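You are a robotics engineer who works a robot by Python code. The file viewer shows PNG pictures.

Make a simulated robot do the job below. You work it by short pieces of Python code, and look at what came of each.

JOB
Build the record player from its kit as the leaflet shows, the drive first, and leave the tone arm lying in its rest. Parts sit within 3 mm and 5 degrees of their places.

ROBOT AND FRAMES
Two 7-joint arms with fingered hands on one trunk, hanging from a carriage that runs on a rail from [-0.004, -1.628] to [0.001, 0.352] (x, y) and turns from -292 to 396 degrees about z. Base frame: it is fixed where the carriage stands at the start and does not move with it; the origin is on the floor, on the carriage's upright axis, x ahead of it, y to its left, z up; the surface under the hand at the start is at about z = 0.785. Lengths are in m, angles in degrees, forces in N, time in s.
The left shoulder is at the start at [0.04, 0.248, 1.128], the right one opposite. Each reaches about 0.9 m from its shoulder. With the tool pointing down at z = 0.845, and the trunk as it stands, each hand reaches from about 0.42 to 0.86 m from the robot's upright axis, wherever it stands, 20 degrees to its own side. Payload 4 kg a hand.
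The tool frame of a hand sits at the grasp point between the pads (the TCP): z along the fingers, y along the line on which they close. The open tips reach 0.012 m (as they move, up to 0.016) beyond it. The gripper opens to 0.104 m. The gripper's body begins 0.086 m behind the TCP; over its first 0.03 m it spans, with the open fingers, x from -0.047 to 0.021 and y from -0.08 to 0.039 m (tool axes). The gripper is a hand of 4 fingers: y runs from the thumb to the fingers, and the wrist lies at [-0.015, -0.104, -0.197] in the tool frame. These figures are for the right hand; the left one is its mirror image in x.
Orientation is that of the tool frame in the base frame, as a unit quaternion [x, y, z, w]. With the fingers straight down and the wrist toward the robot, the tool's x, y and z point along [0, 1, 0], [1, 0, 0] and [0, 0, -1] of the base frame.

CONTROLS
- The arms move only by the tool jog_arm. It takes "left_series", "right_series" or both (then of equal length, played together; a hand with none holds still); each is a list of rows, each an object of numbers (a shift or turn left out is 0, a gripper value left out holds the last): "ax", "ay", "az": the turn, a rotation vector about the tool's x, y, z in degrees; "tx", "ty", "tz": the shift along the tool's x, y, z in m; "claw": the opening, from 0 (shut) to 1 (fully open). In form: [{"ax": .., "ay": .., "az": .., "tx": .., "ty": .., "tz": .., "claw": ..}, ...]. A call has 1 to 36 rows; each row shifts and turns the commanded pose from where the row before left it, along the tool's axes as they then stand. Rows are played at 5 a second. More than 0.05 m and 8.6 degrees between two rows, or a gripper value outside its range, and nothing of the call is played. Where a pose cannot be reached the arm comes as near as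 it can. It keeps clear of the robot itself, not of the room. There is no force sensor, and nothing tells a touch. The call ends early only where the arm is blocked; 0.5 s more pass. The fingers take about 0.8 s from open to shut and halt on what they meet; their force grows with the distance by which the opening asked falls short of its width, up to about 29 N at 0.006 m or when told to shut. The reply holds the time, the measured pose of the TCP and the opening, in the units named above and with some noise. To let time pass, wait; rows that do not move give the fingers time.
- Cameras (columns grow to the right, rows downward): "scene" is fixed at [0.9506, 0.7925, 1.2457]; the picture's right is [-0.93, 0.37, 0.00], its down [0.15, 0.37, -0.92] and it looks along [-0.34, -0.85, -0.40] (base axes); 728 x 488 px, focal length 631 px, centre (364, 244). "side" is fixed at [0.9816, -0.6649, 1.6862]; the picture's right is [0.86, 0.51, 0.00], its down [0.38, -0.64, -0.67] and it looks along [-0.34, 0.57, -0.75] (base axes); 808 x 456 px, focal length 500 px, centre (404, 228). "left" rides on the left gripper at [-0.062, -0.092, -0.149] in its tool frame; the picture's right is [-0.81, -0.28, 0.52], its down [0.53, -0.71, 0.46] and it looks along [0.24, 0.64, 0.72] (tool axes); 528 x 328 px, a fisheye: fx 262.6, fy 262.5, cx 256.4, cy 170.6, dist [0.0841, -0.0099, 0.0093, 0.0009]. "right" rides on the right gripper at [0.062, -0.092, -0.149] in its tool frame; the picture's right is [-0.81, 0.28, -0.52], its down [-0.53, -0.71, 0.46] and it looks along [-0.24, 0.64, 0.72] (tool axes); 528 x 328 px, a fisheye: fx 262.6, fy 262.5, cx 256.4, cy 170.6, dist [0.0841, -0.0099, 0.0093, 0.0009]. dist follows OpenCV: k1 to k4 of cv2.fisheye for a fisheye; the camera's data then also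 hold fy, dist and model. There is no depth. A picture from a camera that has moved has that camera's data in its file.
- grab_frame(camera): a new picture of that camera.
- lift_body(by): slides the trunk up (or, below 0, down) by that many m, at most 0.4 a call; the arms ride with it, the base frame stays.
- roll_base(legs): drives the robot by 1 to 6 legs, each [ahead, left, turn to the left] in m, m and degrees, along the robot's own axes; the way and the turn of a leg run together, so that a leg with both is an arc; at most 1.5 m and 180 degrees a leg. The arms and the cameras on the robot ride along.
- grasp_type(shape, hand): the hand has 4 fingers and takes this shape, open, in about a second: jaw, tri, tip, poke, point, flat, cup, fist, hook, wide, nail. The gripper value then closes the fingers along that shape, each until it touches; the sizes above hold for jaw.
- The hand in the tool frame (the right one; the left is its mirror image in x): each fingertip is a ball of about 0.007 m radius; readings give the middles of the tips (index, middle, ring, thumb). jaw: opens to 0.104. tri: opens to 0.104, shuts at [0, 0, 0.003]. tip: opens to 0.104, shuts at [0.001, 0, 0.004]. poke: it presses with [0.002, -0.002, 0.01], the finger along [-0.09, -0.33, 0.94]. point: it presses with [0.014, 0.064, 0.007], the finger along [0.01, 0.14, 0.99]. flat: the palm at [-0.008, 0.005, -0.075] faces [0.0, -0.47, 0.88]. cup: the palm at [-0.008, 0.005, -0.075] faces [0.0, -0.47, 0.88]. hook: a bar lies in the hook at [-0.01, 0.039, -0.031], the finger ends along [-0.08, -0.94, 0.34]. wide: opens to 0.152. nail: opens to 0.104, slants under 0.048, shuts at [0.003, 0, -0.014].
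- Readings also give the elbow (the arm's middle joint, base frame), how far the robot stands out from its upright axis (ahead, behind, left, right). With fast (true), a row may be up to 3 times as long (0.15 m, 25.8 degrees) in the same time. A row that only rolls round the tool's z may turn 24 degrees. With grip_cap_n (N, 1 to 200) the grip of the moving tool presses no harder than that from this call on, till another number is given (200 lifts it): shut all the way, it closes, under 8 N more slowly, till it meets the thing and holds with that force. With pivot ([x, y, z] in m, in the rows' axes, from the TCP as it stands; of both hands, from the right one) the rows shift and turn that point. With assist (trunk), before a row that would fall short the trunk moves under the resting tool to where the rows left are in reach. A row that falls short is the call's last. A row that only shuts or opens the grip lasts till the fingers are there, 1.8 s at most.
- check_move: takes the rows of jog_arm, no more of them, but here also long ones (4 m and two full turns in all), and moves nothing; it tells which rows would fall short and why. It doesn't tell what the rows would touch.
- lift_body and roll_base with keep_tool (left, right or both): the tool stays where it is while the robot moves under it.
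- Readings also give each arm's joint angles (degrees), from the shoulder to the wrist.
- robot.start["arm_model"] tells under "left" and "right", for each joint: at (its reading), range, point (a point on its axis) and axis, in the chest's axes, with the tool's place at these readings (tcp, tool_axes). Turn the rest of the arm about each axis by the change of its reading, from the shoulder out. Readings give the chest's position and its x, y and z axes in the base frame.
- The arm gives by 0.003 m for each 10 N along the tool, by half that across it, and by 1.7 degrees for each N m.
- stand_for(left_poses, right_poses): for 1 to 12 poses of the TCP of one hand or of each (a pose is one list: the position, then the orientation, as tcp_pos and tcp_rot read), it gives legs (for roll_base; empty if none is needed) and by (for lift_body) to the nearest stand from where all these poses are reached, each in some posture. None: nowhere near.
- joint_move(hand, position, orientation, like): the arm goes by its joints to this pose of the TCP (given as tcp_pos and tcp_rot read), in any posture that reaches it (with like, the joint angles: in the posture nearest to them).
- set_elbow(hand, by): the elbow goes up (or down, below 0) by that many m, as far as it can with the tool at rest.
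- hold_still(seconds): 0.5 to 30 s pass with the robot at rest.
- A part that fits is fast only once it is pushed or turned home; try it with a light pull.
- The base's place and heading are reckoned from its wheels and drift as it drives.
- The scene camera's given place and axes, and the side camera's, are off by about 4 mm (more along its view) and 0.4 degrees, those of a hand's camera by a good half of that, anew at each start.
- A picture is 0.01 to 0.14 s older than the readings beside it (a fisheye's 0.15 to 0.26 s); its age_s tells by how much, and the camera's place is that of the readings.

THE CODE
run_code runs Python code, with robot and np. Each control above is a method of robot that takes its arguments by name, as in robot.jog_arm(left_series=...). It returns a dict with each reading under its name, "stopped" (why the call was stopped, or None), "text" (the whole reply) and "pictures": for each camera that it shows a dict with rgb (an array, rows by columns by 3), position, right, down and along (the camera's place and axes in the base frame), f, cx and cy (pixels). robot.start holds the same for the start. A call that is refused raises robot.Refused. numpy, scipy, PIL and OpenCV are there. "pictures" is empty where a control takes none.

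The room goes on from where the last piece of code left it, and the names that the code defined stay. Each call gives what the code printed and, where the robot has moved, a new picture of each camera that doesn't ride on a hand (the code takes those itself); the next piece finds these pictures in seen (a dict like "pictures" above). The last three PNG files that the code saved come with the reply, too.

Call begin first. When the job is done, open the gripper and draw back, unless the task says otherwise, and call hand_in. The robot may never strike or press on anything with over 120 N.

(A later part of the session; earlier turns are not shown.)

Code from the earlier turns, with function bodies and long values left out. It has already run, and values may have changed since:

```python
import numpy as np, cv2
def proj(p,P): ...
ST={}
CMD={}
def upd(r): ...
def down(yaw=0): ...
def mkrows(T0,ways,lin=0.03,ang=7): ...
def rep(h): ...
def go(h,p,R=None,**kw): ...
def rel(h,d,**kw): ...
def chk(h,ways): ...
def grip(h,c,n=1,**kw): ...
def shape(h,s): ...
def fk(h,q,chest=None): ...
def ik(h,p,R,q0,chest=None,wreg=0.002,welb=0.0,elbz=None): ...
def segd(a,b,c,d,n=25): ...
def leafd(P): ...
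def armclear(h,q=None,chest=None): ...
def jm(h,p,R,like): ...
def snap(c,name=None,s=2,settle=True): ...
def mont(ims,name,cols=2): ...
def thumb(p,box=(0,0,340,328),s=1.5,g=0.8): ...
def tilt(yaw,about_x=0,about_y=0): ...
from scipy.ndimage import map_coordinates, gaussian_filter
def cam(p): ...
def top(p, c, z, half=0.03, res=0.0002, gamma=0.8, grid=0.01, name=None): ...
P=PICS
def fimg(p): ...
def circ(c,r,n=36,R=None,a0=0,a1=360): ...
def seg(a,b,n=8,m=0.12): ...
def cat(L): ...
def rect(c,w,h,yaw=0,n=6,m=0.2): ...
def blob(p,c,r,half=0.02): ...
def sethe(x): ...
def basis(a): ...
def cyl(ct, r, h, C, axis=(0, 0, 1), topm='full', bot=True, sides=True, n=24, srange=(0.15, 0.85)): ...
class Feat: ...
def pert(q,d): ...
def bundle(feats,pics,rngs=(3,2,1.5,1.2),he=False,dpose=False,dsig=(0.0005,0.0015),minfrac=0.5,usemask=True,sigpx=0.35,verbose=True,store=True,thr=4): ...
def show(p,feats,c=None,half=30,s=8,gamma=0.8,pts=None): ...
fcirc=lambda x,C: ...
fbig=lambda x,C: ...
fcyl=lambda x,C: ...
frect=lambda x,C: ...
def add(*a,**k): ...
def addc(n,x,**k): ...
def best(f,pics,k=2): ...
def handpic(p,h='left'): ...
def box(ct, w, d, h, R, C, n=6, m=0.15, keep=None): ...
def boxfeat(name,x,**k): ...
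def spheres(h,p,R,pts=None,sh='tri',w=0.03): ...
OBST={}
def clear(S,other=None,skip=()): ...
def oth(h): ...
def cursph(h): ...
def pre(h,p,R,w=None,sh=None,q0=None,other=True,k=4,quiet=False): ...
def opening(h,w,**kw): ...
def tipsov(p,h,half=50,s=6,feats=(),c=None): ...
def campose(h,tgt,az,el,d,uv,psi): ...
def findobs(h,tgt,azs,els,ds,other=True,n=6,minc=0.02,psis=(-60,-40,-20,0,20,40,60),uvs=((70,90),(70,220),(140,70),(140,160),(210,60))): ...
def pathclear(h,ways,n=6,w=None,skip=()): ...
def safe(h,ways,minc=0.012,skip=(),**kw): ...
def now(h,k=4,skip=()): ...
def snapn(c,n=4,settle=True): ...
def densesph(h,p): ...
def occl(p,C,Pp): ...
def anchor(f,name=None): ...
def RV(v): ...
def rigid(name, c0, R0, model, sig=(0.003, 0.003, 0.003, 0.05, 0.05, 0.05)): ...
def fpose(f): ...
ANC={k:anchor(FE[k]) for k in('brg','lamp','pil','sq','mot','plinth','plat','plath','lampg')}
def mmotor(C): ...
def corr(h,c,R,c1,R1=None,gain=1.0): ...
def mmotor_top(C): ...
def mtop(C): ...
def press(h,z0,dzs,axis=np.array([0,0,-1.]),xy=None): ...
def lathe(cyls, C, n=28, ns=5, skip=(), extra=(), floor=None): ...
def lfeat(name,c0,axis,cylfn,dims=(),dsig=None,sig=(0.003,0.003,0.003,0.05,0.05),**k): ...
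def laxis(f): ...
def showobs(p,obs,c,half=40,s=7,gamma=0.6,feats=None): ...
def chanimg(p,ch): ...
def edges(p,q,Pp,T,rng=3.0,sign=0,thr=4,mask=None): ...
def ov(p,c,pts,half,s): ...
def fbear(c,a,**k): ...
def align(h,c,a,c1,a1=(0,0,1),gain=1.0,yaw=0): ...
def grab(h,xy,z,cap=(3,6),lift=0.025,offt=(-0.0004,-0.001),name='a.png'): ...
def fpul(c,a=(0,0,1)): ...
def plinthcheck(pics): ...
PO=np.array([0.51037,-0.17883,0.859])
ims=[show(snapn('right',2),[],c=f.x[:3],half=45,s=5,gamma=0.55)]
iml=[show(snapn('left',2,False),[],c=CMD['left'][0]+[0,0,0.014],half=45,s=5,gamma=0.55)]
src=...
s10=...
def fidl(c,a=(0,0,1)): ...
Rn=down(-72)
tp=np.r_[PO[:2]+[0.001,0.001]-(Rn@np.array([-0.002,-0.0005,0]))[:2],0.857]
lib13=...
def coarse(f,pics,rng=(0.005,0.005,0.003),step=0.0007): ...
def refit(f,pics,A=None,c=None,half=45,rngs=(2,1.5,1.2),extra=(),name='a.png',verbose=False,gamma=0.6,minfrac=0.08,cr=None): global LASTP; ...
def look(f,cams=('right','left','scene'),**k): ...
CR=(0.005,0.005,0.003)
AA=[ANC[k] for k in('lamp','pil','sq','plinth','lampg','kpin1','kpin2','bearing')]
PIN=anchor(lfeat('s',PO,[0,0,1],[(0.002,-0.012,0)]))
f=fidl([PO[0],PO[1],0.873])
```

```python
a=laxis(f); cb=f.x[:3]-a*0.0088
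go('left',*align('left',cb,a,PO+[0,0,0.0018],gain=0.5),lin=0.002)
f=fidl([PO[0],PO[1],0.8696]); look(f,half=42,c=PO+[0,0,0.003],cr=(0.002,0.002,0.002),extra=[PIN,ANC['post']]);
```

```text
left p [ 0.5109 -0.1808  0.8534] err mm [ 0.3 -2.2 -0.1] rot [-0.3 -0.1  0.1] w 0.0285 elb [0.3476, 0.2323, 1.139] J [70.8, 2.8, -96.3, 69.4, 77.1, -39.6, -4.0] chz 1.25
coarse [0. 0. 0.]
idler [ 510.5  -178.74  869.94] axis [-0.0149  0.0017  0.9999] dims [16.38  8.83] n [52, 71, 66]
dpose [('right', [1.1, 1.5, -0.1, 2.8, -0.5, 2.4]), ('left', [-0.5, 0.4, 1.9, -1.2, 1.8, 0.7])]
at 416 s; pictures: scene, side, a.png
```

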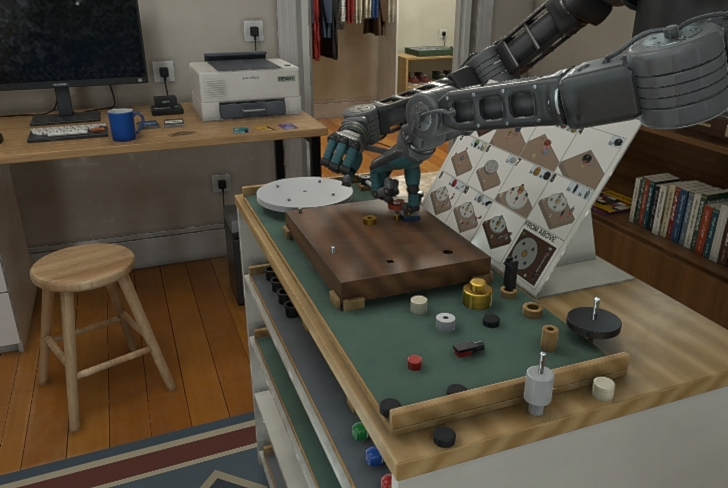

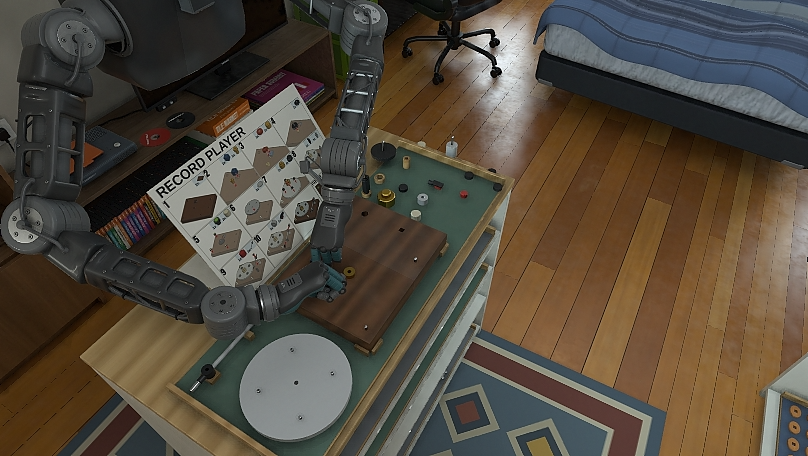

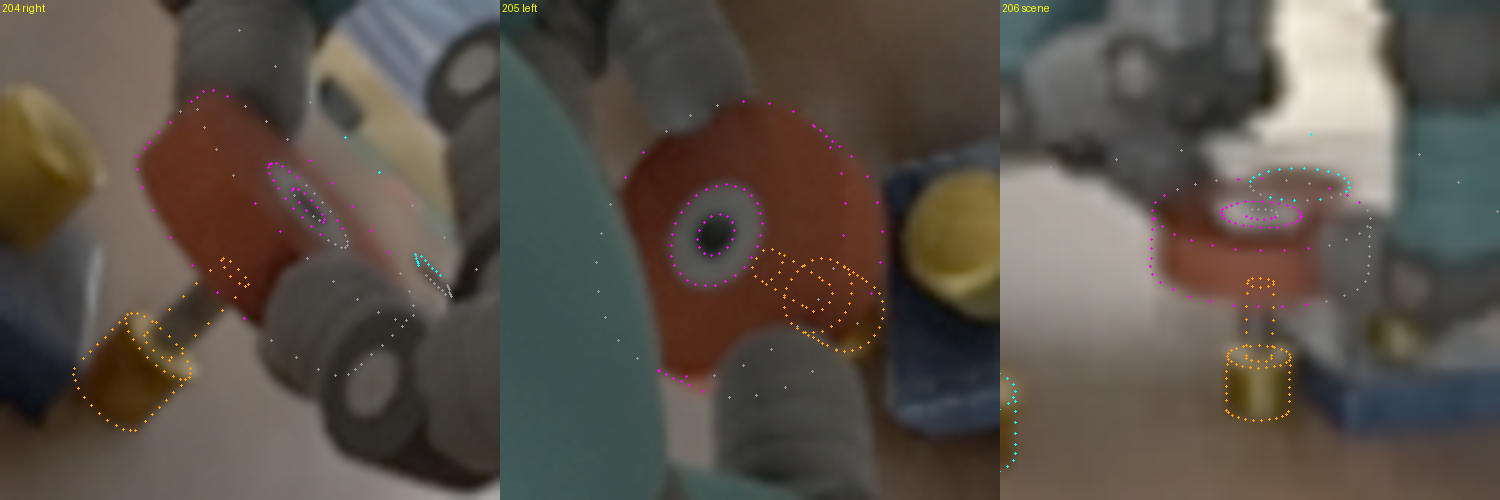

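```python
rel('left',[-0.0001,-0.0001,-0.006],lin=0.001)
f=fidl([PO[0],PO[1],0.864]); look(f,half=42,c=PO+[0,0,-0.002],cr=(0.002,0.002,0.004),extra=[PIN,ANC['post']]);
```

```text
left p [ 0.5109 -0.1793  0.8471] err mm [ 0.4 -0.6 -0.4] rot [-0.3 -0.1  0.1] w 0.0284 elb [0.346, 0.2334, 1.1374] J [71.3, 2.4, -97.8, 68.8, 78.1, -38.4, -4.1] chz 1.2478
coarse [ 0.   0.  -0.7]
idler [ 510.4  -178.96  863.64] axis [-0.0112  0.0036  0.9999] dims [16.43  8.98] n [58, 71, 74]
dpose [('right', [1.0, 1.5, -0.1, 2.4, -0.5, 2.2]), ('left', [-0.3, 0.2, 1.3, -1.5, 1.2, 0.4])]
at 418 s; pictures: scene, side, a.png
```

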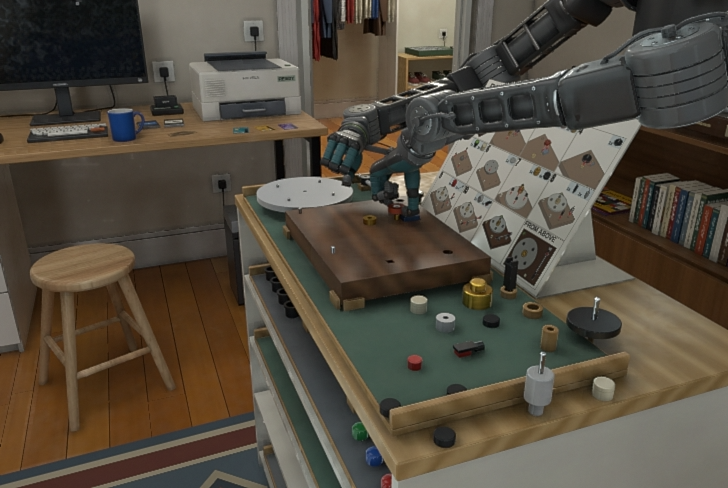

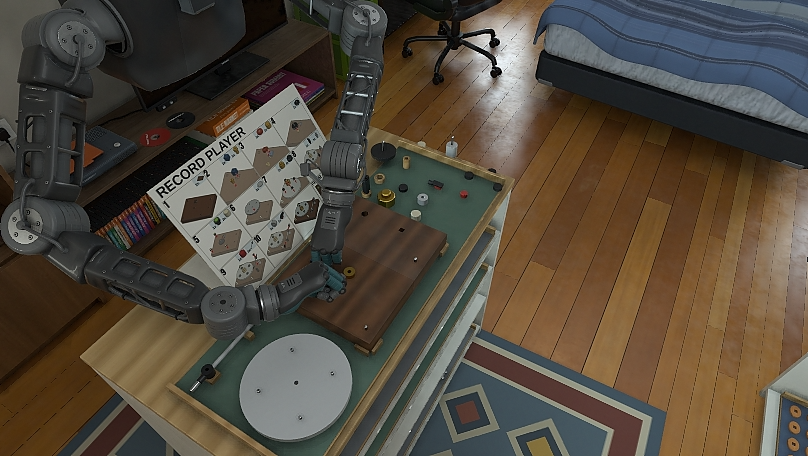

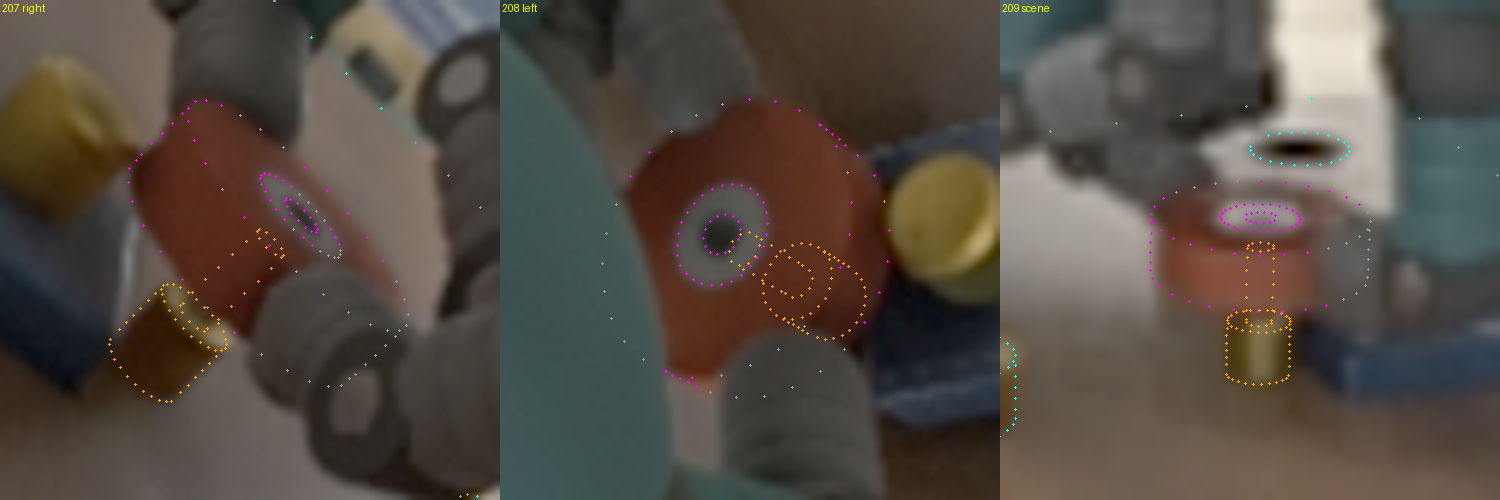

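```python
rel('left',[0,0,-0.0075],lin=0.001)
opening('left',0.041)
rel('left',[0,0,0.045],lin=0.005)
f=fidl([PO[0],PO[1],0.856]); look(f,half=42,c=PO+[0,0,-0.005],cr=(0.001,0.001,0.004),extra=[PIN]);
shape('left','tip'); opening('left',0.007)
xy=PO[:2]+[0.0004,0.0002]
go('left',np.r_[xy,0.873],lin=0.004)
press('left',f.x[2]+0.012,[0,0.0025,0.005])
go('left',np.r_[xy,0.885],lin=0.004)
f=fidl([PO[0],PO[1],0.856]); look(f,half=42,c=PO+[0,0,-0.005],cr=(0.001,0.001,0.004),extra=[PIN],name='b.png');
```

```text
left p [ 0.5099 -0.1799  0.8403] err mm [-0.6 -1.2  0.3] rot [-0.3 -0.1  0.1] w 0.028 elb [0.3433, 0.229, 1.1359] J [70.5, 2.2, -97.9, 68.0, 78.0, -37.9, -4.7] chz 1.2478
left width 0.043 tips [[-0.0011, 0.0279, -0.0144], [0.0091, -0.0042, -0.0478], [0.0253, -0.0072, -0.0555], [-0.001, -0.0297, -0.0154]] None
left p [ 0.5104 -0.1809  0.886 ] err mm [-0.1 -2.2  1. ] rot [-0.3 -0.1  0.1] w 0.043 elb [0.3528, 0.2433, 1.1581] J [74.1, 3.9, -95.6, 72.7, 78.0, -41.8, -1.7] chz 1.2479
coarse [ 0.  -0.7  0.7]
idler [ 510.5  -179.22  856.63] axis [-0.0124 -0.001   0.9999] dims [16.39  8.89] n [90, 78, 78]
dpose [('right', [1.0, 1.5, -0.2, 2.4, 0.1, 2.2]), ('left', [0.6, -0.8, 0.8, -1.6, 0.9, -1.6])]
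left tip 0.0912 [[0.0, 0.0563, 0.0036], [0.0091, -0.0042, -0.0478], [0.0253, -0.0072, -0.0555], [-0.0016, -0.0585, 0.0022]] None
left width 0.012 tips [[-0.0018, 0.0055, 0.0022], [0.0074, -0.0022, -0.0571], [0.0245, -0.0048, -0.0635], [0.0002, -0.0088, 0.0009]] None
left p [ 0.5102 -0.1811  0.8728] err mm [-0.6 -2.5 -0.2] rot [-0.3 -0.1  0.1] w 0.012 elb [0.3493, 0.2374, 1.1483] J [72.9, 3.5, -95.9, 71.6, 77.7, -41.0, -2.5] chz 1.2479
dz 0.0 err [ 0.1 -0.8  1.4] fk [-0.5 -2.  -0.1] rot [-0.3 -0.1  0.1] tips [[-1.8, 5.5, 2.2], [7.4, -2.2, -57.1], [0.2, -8.8, 0.9]] w 0.012
dz 2.5 err [-0.4 -1.7  1.2] fk [-0.8 -1.9  0.8] rot [-0.3 -0.1  0.1] tips [[-1.8, 5.5, 2.2], [7.4, -2.2, -57.1], [0.2, -8.8, 0.9]] w 0.012
dz 5.0 err [ 0.1 -2.1  3.5] fk [ 1.  -1.9  3.8] rot [-0.3 -0.1  0.1] tips [[-1.8, 3.2, 0.6], [7.4, -2.2, -57.1], [0.2, -8.8, 0.9]] w 0.0124
left p [ 0.5116 -0.1801  0.8853] err mm [ 0.8 -1.5  0.3] rot [-0.3 -0.1  0.1] w 0.0121 elb [0.3514, 0.2387, 1.1568] J [74.3, 3.9, -96.0, 72.6, 78.4, -41.5, -1.7] chz 1.2485
coarse [ 0.  -0.7  0.7]
idler [ 510.63 -178.95  856.54] axis [-0.0067 -0.0053  1.    ] dims [16.42  8.89] n [91, 66, 79]
dpose [('right', [1.1, 1.5, -0.1, 2.9, -0.2, 2.2]), ('left', [0.3, -0.5, 1.5, -1.3, 1.2, -1.0])]
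at 437 s; pictures: scene, side, a.png, b.png
```

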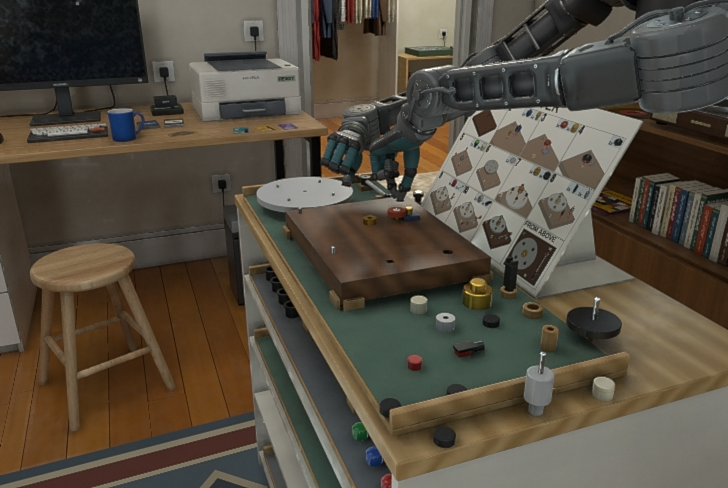

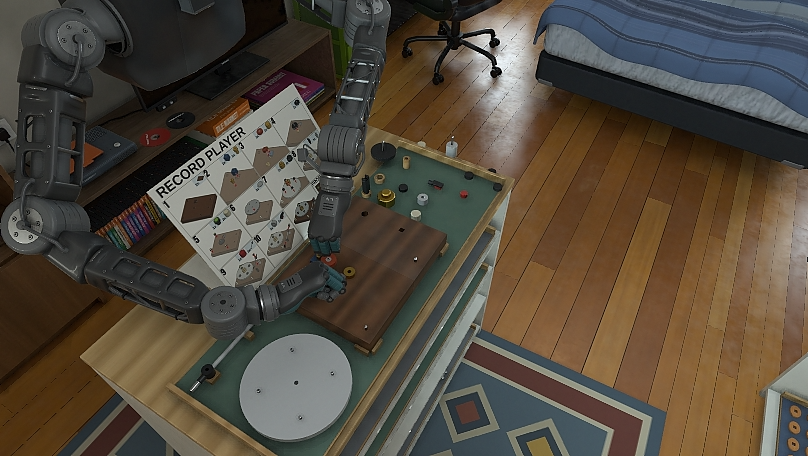

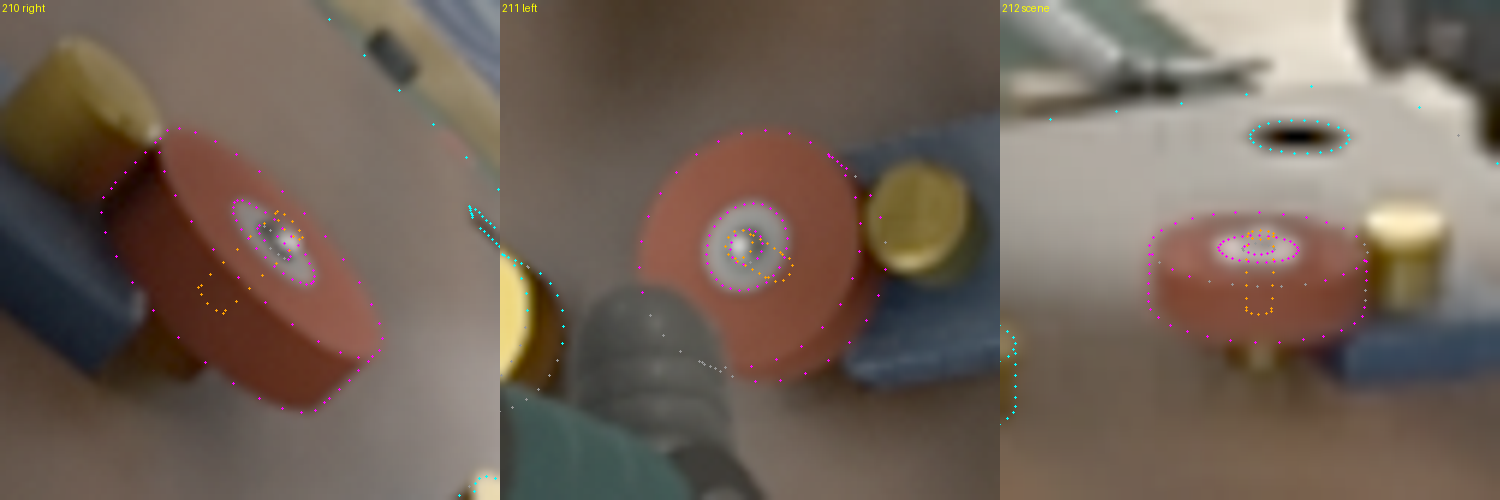

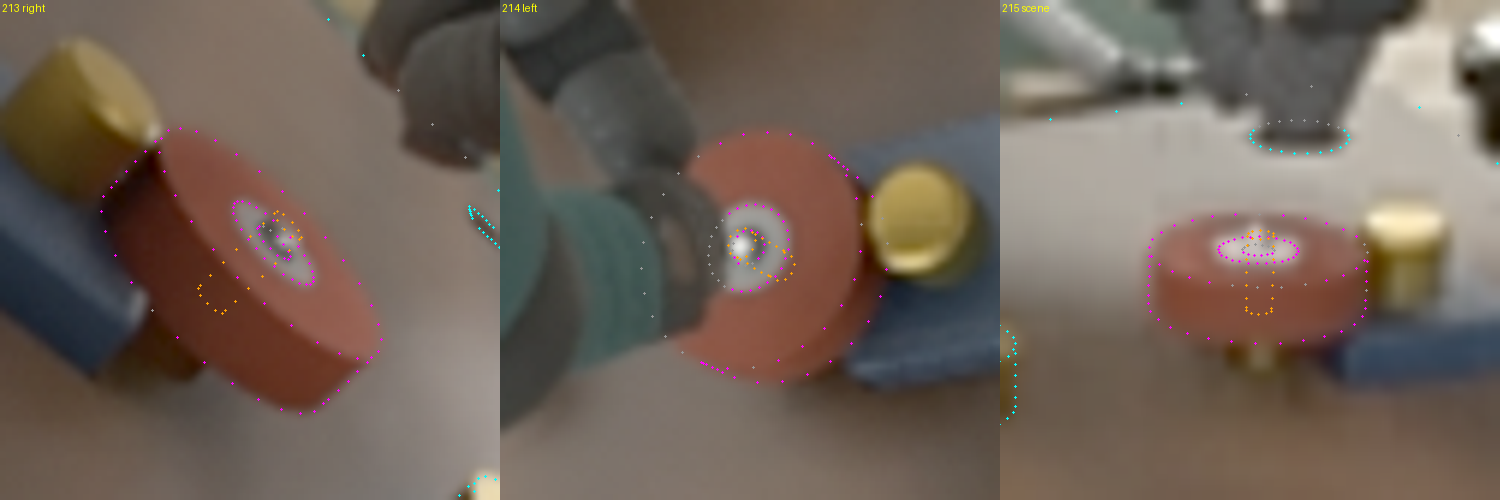

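```python
opening('left',0.025); opening('left',0.015); opening('left',0.008)
go('left',np.r_[xy,0.873],lin=0.004)
press('left',0.8685,[0,0.003,0.0065])
go('left',np.r_[xy,0.90],lin=0.006)
OBST['idler']=(0.5104,-0.1788,0.0165,0.84,0.857)
safe('left',[([0.50,0.05,0.93],down(-72)),([0.47,0.22,0.93],down(-70))],minc=0.015)
shape('left','tri')
a1=snapn('left')
safe('left',[([0.42,0.24,0.92],down(-100))],minc=0.015); a2=snapn('left')
safe('left',[([0.46,0.17,0.92],down(-40))],minc=0.015); a3=snapn('left')
ps=snapn('scene')
mont([show(p,[],c=[0.397,0.219,0.815],half=60,s=4,gamma=0.6) for p in(a1,a2,a3,ps,P[122],P[38])],'a.png',3)
```

```text
left width 0.0272 tips [[-0.0004, 0.0199, 0.0037], [0.0077, -0.0041, -0.0461], [0.0253, -0.0069, -0.0559], [-0.0009, -0.0207, 0.003]] None
left width 0.0161 tips [[0.0001, 0.0142, 0.0031], [0.0103, -0.0035, -0.0478], [0.0247, -0.0068, -0.0552], [-0.0005, -0.0159, 0.0028]] None
left width 0.0097 tips [[-0.0005, 0.0113, 0.0039], [0.0087, -0.004, -0.0476], [0.0258, -0.007, -0.0546], [0.0003, -0.0121, 0.0027]] None
left p [ 0.5097 -0.1803  0.8737] err mm [-1.1 -1.7  0.7] rot [-0.3 -0.1  0.1] w 0.0096 elb [0.3517, 0.2357, 1.1505] J [73.1, 3.5, -96.3, 71.5, 78.0, -40.7, -2.5] chz 1.2485
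dz 0.0 err [-0.5 -2.3  0.7] fk [ 0.2 -1.1 -0.2] rot [-0.3 -0.1  0.1] tips [[-0.5, 11.3, 3.9], [8.7, -4.0, -47.6], [0.3, -12.1, 2.7]] w 0.0096
dz 3.0 err [-0.3 -2.7  3.8] fk [ 0.8 -2.   3.7] rot [-0.3 -0.1  0.1] tips [[-1.7, 9.8, 4.2], [8.7, -4.0, -47.6], [0.1, -11.8, 2.8]] w 0.0065
dz 6.5 err [ 1.3 -3.9  6.2] fk [ 0.3 -2.7  6.7] rot [-0.3 -0.1  0.1] tips [[-0.6, 7.9, 3.1], [8.5, -2.6, -54.5], [-0.7, -11.3, 1.3]] w 0.0106
left p [ 0.5112 -0.1799  0.9014] err mm [ 0.4 -1.3  1.4] rot [-0.3 -0.1  0.1] w 0.0083 elb [0.3576, 0.2405, 1.1676] J [75.9, 4.4, -95.7, 74.1, 79.1, -42.5, -0.9] chz 1.2489
path left ikerr 0.0000 [ 75.  69. -92. 111. 101. -45. -37.] idler 38, post 40, motor 42, pulley 46
left p [0.4708 0.2178 0.9315] err mm [ 0.8 -2.2  1.5] rot [-0.2 -0.  -0.2] w 0.0083 elb [0.1833, 0.5397, 1.2087] J [74.5, 68.5, -90.8, 111.4, 100.8, -45.9, -36.9] chz 1.2468
left tri 0.097 [[-0.0078, 0.0562, 0.0039], [0.0089, 0.0553, 0.0037], [0.025, -0.0071, -0.0553], [-0.0003, -0.0556, 0.0029]] None
path left ikerr 0.0000 [ 72.  69. -89. 109. 115. -61. -72.] flypin 62, fly 86, tube 96, rest 96
left p [0.4207 0.2375 0.9218] err mm [ 0.7 -2.5  1.8] rot [-0.1 -0.1  0.2] w 0.097 elb [0.1752, 0.5387, 1.2038] J [70.7, 69.2, -88.3, 108.9, 114.2, -60.9, -72.4] chz 1.2514
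path left ikerr 0.0000 [ 67.  66. -88. 124.  55. -46.  28.] flypin 58, rest 75, clamp 82, fly 87
left p [0.4592 0.1691 0.9208] err mm [-0.8 -0.9  0.8] rot [-0.   0.4  0.3] w 0.097 elb [0.1952, 0.5292, 1.1995] J [73.6, 65.3, -94.2, 123.8, 56.1, -44.5, 29.5] chz 1.2481
at 460 s; pictures: scene, side, a.png
```

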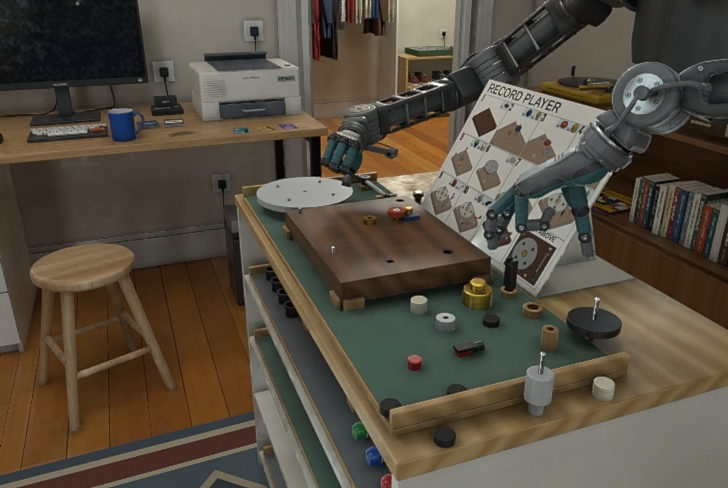

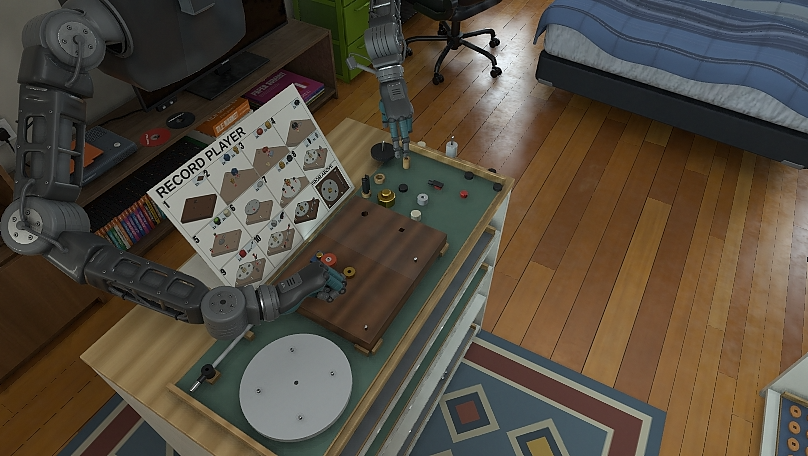

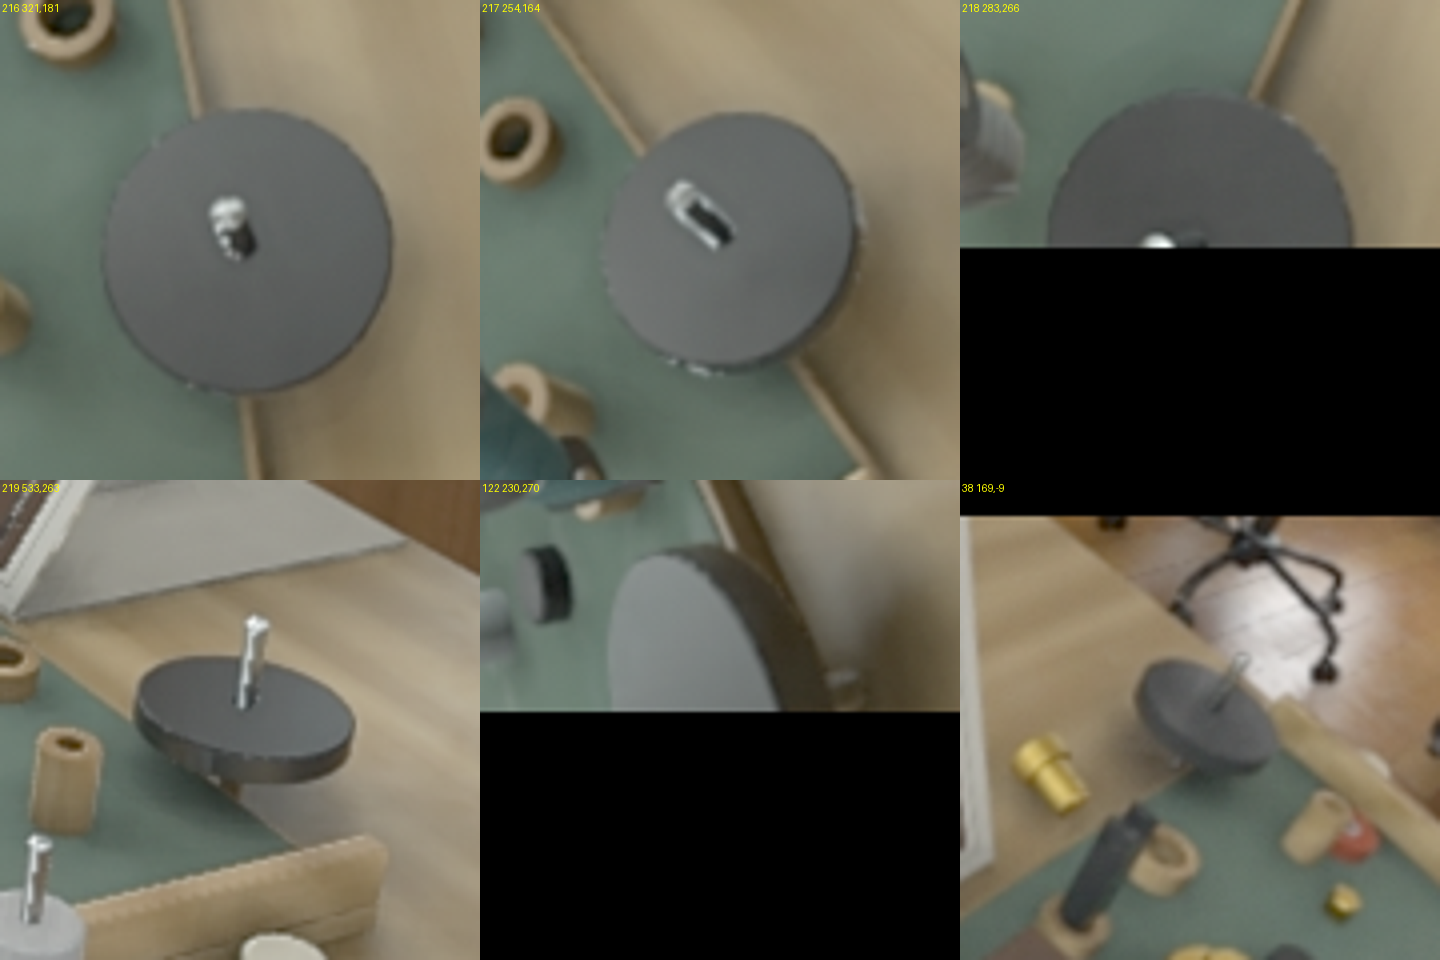

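```python
AM_=[ANC[k] for k in('plinth','pil','sq','cwtop','cwhole','ring','tube','knob1','pad1')]
def ffly(c,a=(0,0,1),sig=(.002,.002,.002,.04,.04),ds=0.0003,**k):
    return lfeat('fly',c,a,lambda d:[(d[0],-d[1],0),(d[2],0,d[3]),(d[2],-d[4],-d[1])],dims=FLYD,dsig=[ds]*5,sig=sig,**k)
FLYD=[0.0345,0.009,0.0034,0.030,0.0368]
f=ffly([0.3973,0.2192,0.8223],ds=0.001,skip=[(2,0),(2,1),(2,2)]); refit(f,[a1,a2,ps,P[57],P[58]],A=AM_,half=56,c=[0.397,0.219,0.822],rngs=(2,1.5,1.2))
opening('left',0.079)
safe('left',[([0.3973,0.2192,0.92],down(-65)),([0.3973,0.2192,0.85],None,0.01)],skip=('fly','flypin'))
pre('left',[0.3973,0.2192,0.8213],down(-65),k=8)
pl=snapn('left'); g=lfeat('fly',f.x[:3],laxis(f),[(f.x[5],-f.x[6],0)],sig=(.002,.002,1e-5,1e-5,1e-5),skip=[(0,0),(0,2)]); refit(g,[pl],A=[],half=70,name='b.png');
```

```text
fly [397.23 219.21 822.52] axis [-0.0005 -0.0119  0.9999] dims [34.46  9.8   3.06 29.09 36.8 ] n [108, 109, 121, 108, 104]
dpose [('left', [1.0, -1.7, 0.4, 0.1, -1.0, -3.1]), ('left', [1.9, -0.2, 1.1, -0.7, 0.1, 4.7]), ('left', [0.2, -0.4, -0.4, 0.9, 2.5, 2.8]), ('left', [-0.1, 0.9, 0.8, -2.0, -0.4, 2.2])]
left width 0.0791 tips [[-0.0085, 0.0471, 0.0052], [0.0082, 0.047, 0.0035], [0.025, -0.0071, -0.0553], [-0.0001, -0.0472, 0.0039]] None
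path left ikerr 0.0000 [  68.   74. -101.  120.   83.  -31.  -24.] ring 42, rail 42, mat 43, tube 46
left p [0.396  0.2174 0.8498] err mm [-1.3 -1.8 -0.2] rot [-0.   0.2  0.1] w 0.079 elb [0.1466, 0.5503, 1.1969] J [67.2, 73.9, -99.4, 120.5, 82.6, -31.7, -23.6] chz 1.2481
pre left [  65.   72. -101.  117.   81.  -28.  -25.] err 0.0000 0.0 | fly 4, flypin 10, mat 14, ring 21, table 24, rail 29, tube 30, rest 59
fly [397.61 219.96 822.52] axis [-0.0005 -0.0119  0.9999] dims [] n [36]
dpose []
at 467 s; pictures: scene, side, a.png, b.png
```

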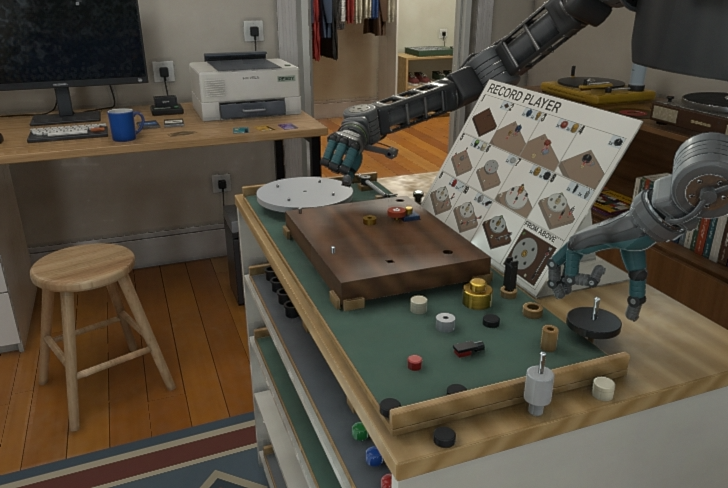

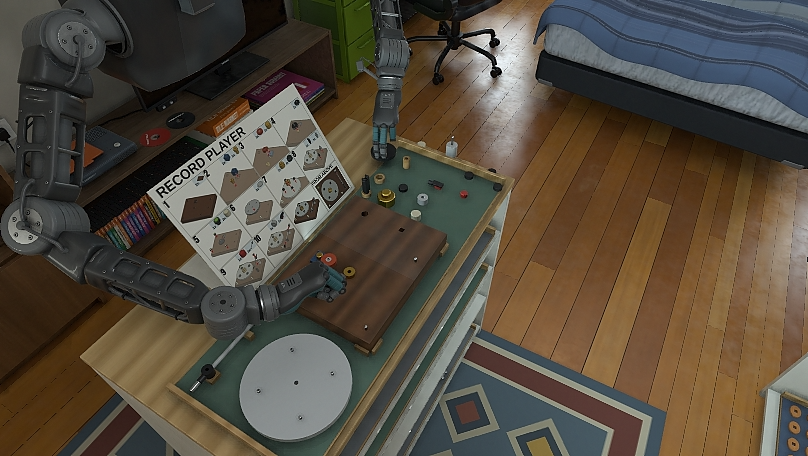

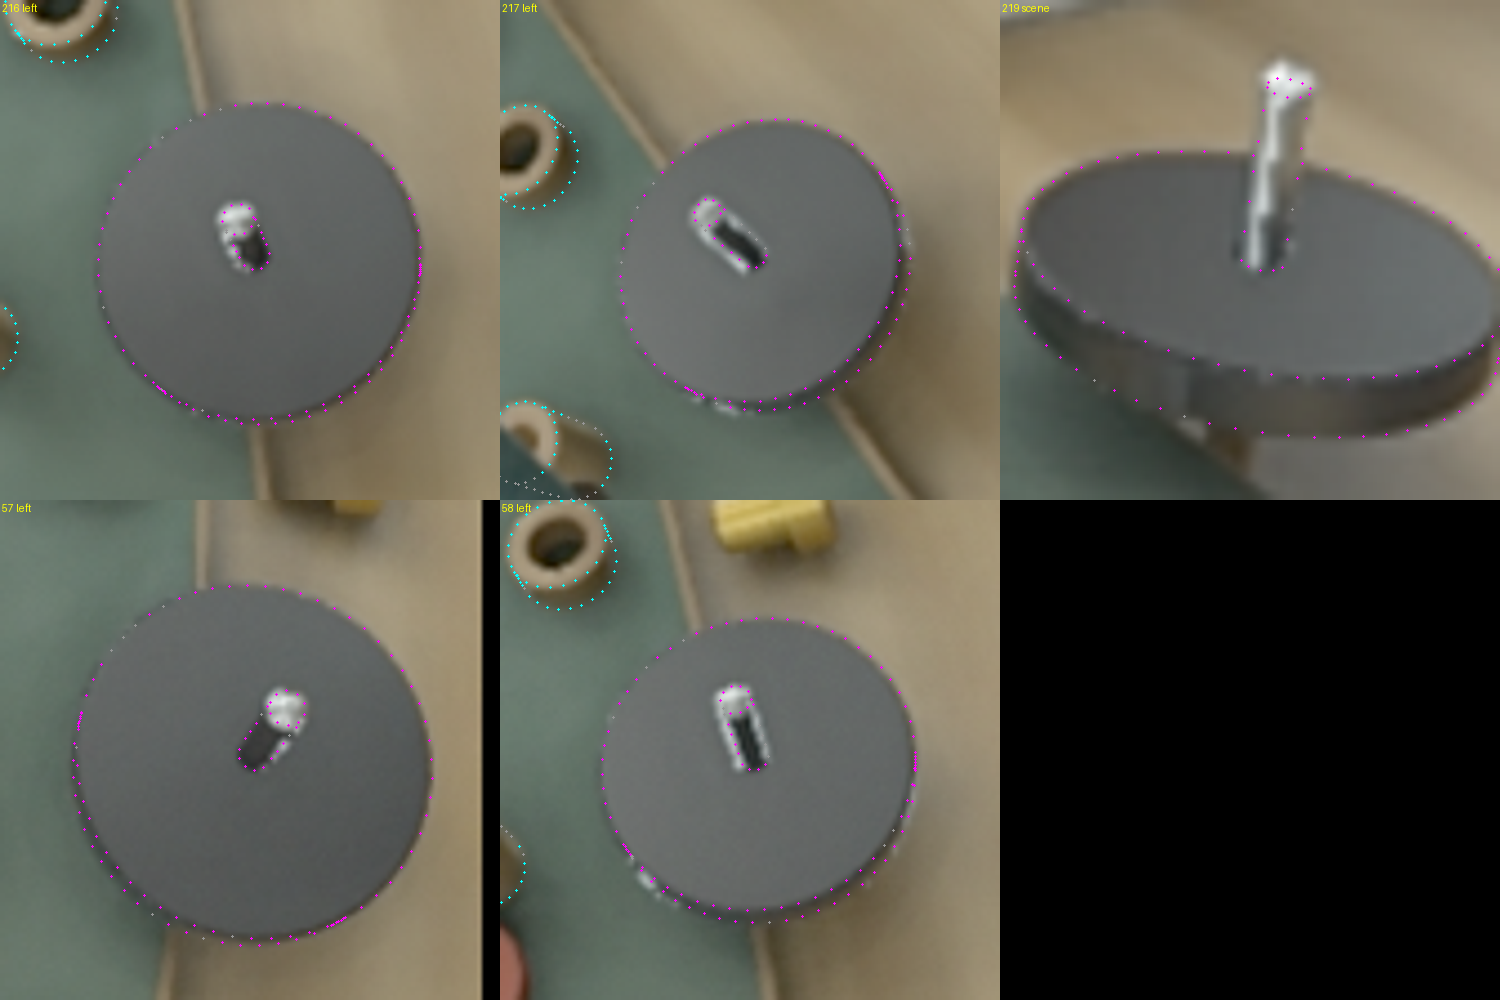

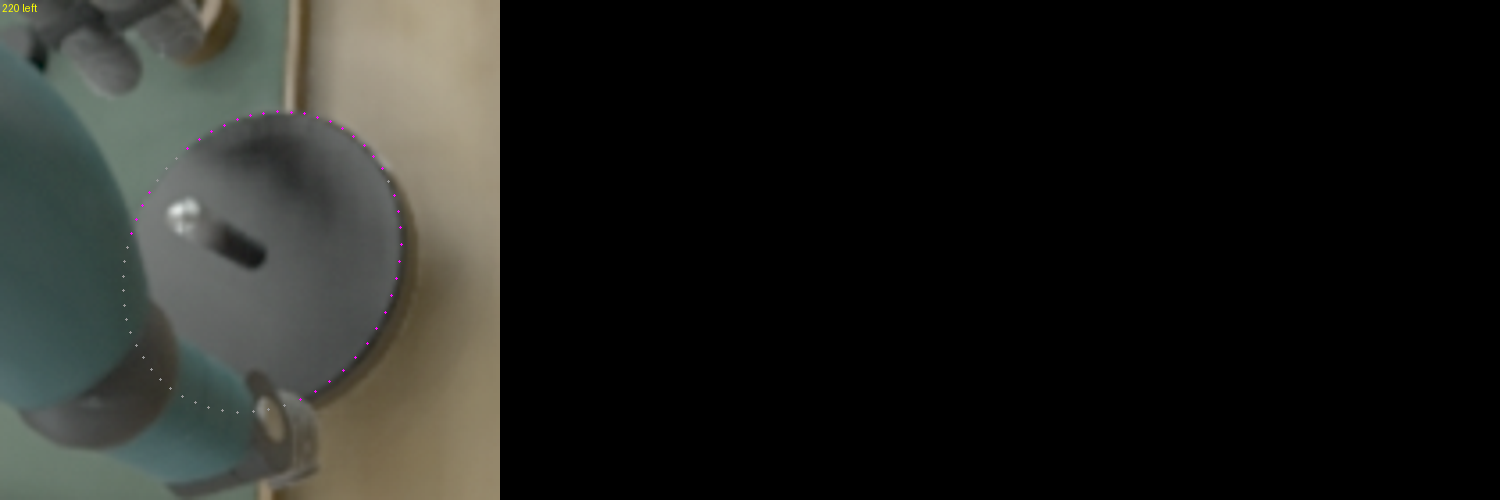

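```python
grab('left',g.x[:2],0.8203,cap=(5,10),lift=0.02,offt=(-0.0002,0.0))
```

```text
left p [0.3979 0.2172 0.822 ] err mm [ 0.1 -2.8  1.7] rot [-0.   0.2  0.1] w 0.079 elb [0.1596, 0.5437, 1.1872] J [65.2, 71.2, -101.8, 116.7, 81.4, -27.9, -24.6] chz 1.2507
left width 0.0634 tips [[-0.0096, 0.0404, 0.0045], [0.0093, 0.0404, 0.0037], [0.0248, -0.0062, -0.0608], [-0.0004, -0.0398, 0.0038]] None
left width 0.0622 tips [[-0.0091, 0.0387, 0.0039], [0.0093, 0.0404, 0.0037], [0.0253, -0.0054, -0.0645], [-0.0015, -0.0386, 0.0033]] None
left p [0.3961 0.2183 0.841 ] err mm [-1.7 -1.7  0.7] rot [-0.   0.2  0.1] w 0.0622 elb [0.1501, 0.5492, 1.1968] J [66.5, 72.9, -100.5, 119.1, 82.0, -30.1, -23.9] chz 1.2507
0.0622 [[-0.0076, 0.0391, 0.0037], [0.0093, 0.0404, 0.0037], [0.0253, -0.0054, -0.0645], [-0.0015, -0.0386, 0.0033]]
at 474 s; pictures: scene, side, a.png
```

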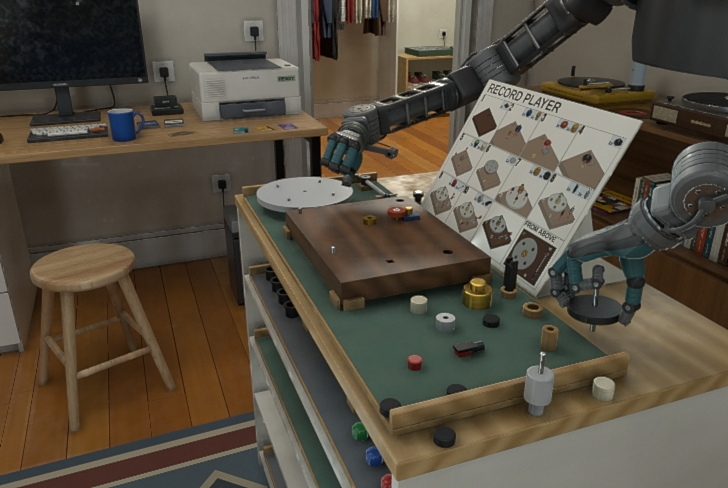

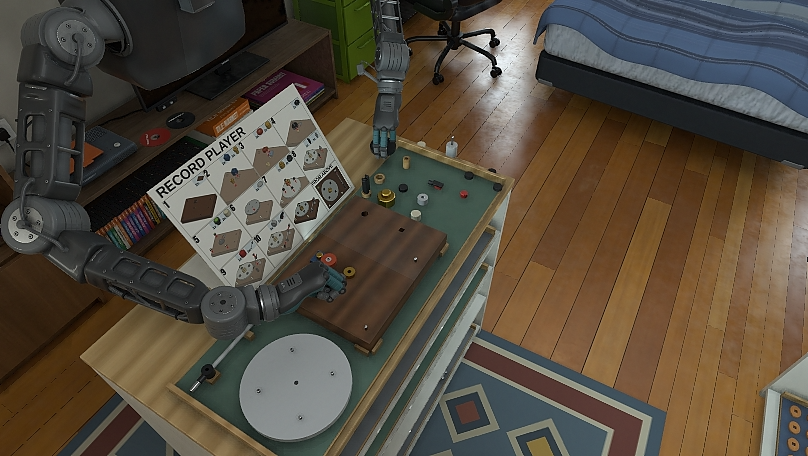

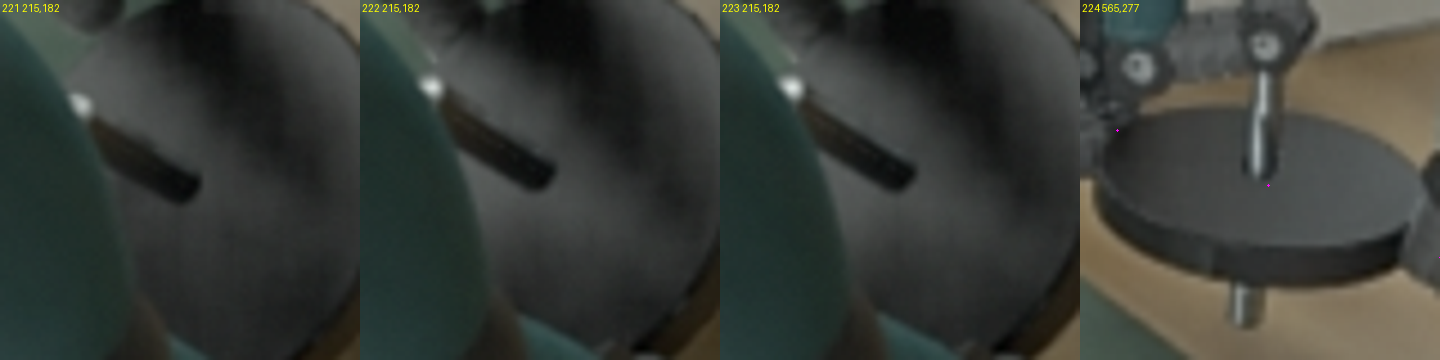

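```python
del OBST['fly'],OBST['flypin']
safe('right',[(CMD['right'][0]+[0.0,-0.10,0.06],None)],minc=0.03)
BR=np.array([0.56280,-0.17915,0.8486])
safe('left',[([0.40,0.22,0.89],None,0.008),([0.50,0.19,0.905],None),([0.56,0.0,0.905],None),([0.5635,-0.178,0.90],down(-55))],minc=0.012,lin=0.012,ang=3)
print(ST['left_width'])
OP=findobs('right',[0.5628,-0.179,0.858],(-105,-120,-135),(14,20),(0.17,0.20),minc=0.022,psis=(-75,-60,-45,-30),n=8)
```

```text
path right ikerr 0.0000 [  22.   56.  -26.   76.  145.  -51. -111.] plinth 53, platter 60, leaf 72, kpin2 74
right p [ 0.6074 -0.3483  0.9481] err mm [-0.3  0.8  0.3] rot [ 0.2 -0.1  0.1] w 0.0959 elb [0.1376, -0.5038, 1.0677] J [20.2, 54.0, -22.4, 76.1, 141.3, -51.9, -108.8] chz 1.2477
path left ikerr 0.0000 [ 77.   1. -96.  67.  69. -43.  18.] bearing 41, idler 41, mat 42, tube 43
left p [ 0.5644 -0.1782  0.9028] err mm [ 0.9 -0.2  2.8] rot [-0.1 -0.   0.3] w 0.0619 elb [0.3585, 0.2209, 1.1776] J [78.4, 0.5, -98.3, 66.5, 71.2, -42.0, 18.9] chz 1.2477
0.0619
0 (-105, 20, 0.2, (70, 90), -45) [ 0.6736 -0.2767  0.8993] [  30.   41.  -31.   68.  132.  -42. -108.] other 41, leaf 47, kpin2 53
1 (-105, 14, 0.2, (70, 90), -45) [ 0.6726 -0.2806  0.8922] [  28.   38.  -27.   62.  138.  -47. -114.] leaf 36, platter 45, other 46
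2 (-120, 20, 0.2, (70, 90), -45) [ 0.6445 -0.3021  0.8993] [  17.   50.  -29.   86.  135.  -18. -104.] other 41, platter 60, plinth 62
3 (-120, 14, 0.2, (70, 90), -45) [ 0.6425 -0.3055  0.8922] [  12.   43.  -20.   82.  139.  -25. -113.] other 46, platter 47, plinth 54
4 (-120, 14, 0.17, (70, 90), -45) [ 0.6571 -0.2803  0.8849] [  15.   40.  -23.   80.  137.  -23. -113.] other 32, leaf 35, plinth 37
5 (-105, 14, 0.17, (70, 90), -45) [ 0.6801 -0.2524  0.8849] [  29.   35.  -29.   62.  136.  -44. -115.] leaf 23, other 31, kpin2 34
6 (-105, 20, 0.17, (70, 90), -45) [ 0.6809 -0.2495  0.889 ] [  31.   38.  -33.   67.  131.  -39. -109.] other 28, leaf 32, kpin2 40
7 (-120, 20, 0.17, (70, 90), -45) [ 0.6586 -0.2777  0.889 ] [  21.   46.  -33.   83.  134.  -17. -104.] other 28, plinth 45, kpin2 46
at 485 s; pictures: scene, side
```

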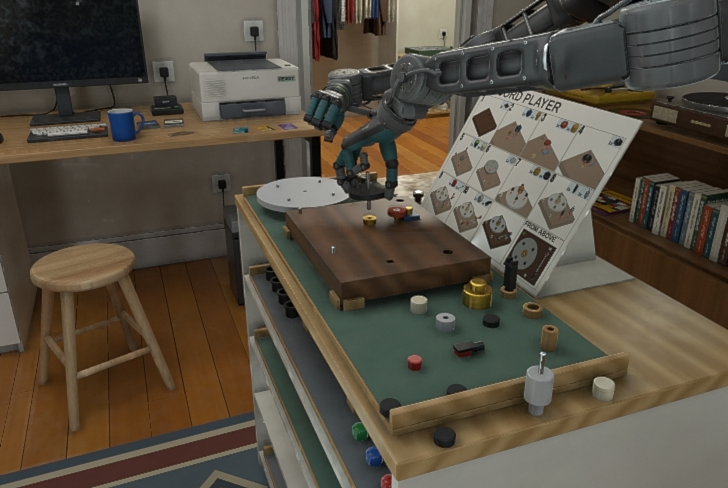

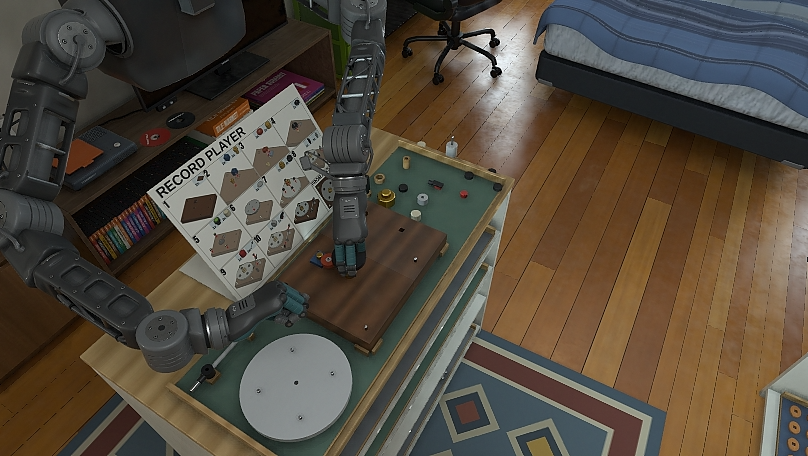

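```python
p_,R_=OP[3]
safe('right',[(p_+[0.0,-0.02,0.02],R_),(p_,R_)],minc=0.03); now('right')
go('left',[0.5635,-0.178,0.888],lin=0.004)
FLYD=[0.03446,0.0099,0.0032,0.0295,0.0368]
ANC['idler2']=anchor(fidl([0.5106,-0.17895,0.85655]),'Aidler2')
AA=[ANC[k] for k in('lamp','pil','sq','plinth','lampg','kpin1','kpin2','bearing','idler2')]
f=ffly([0.5635,-0.1785,0.890]); look(f,half=70,c=BR+[0,0,0.025],cr=CR);
```

```text
path right ikerr 0.0000 [  12.   43.  -20.   82.  140.  -25. -113.] other 46, platter 47, plinth 54, leaf 54
right p [ 0.643  -0.3041  0.8931] err mm [0.5 1.4 0.9] rot [0.1 0.1 0.3] w 0.0959 elb [0.1224, -0.4548, 1.0087] J [11.9, 41.2, -17.9, 81.6, 135.2, -26.3, -110.4] chz 1.2487
now right other 46, platter 47, leaf 50, plinth 54
left p [ 0.5643 -0.178   0.8894] err mm [0.8 0.  1.4] rot [-0.1 -0.   0.3] w 0.0619 elb [0.3555, 0.2166, 1.1715] J [77.1, 0.1, -98.7, 65.3, 70.5, -41.0, 18.5] chz 1.2487
coarse [2.8 0.7 1.4]
fly [ 566.6  -177.62  890.91] axis [ 0.0312 -0.0279  0.9991] dims [34.9   9.72  3.14 29.91 37.22] n [102, 55, 98]
dpose [('right', [1.3, 1.1, -0.1, 1.0, 2.2, -2.4]), ('left', [0.7, 0.8, 2.0, -1.4, 2.3, 2.6])]
at 488 s; pictures: scene, side, a.png
```

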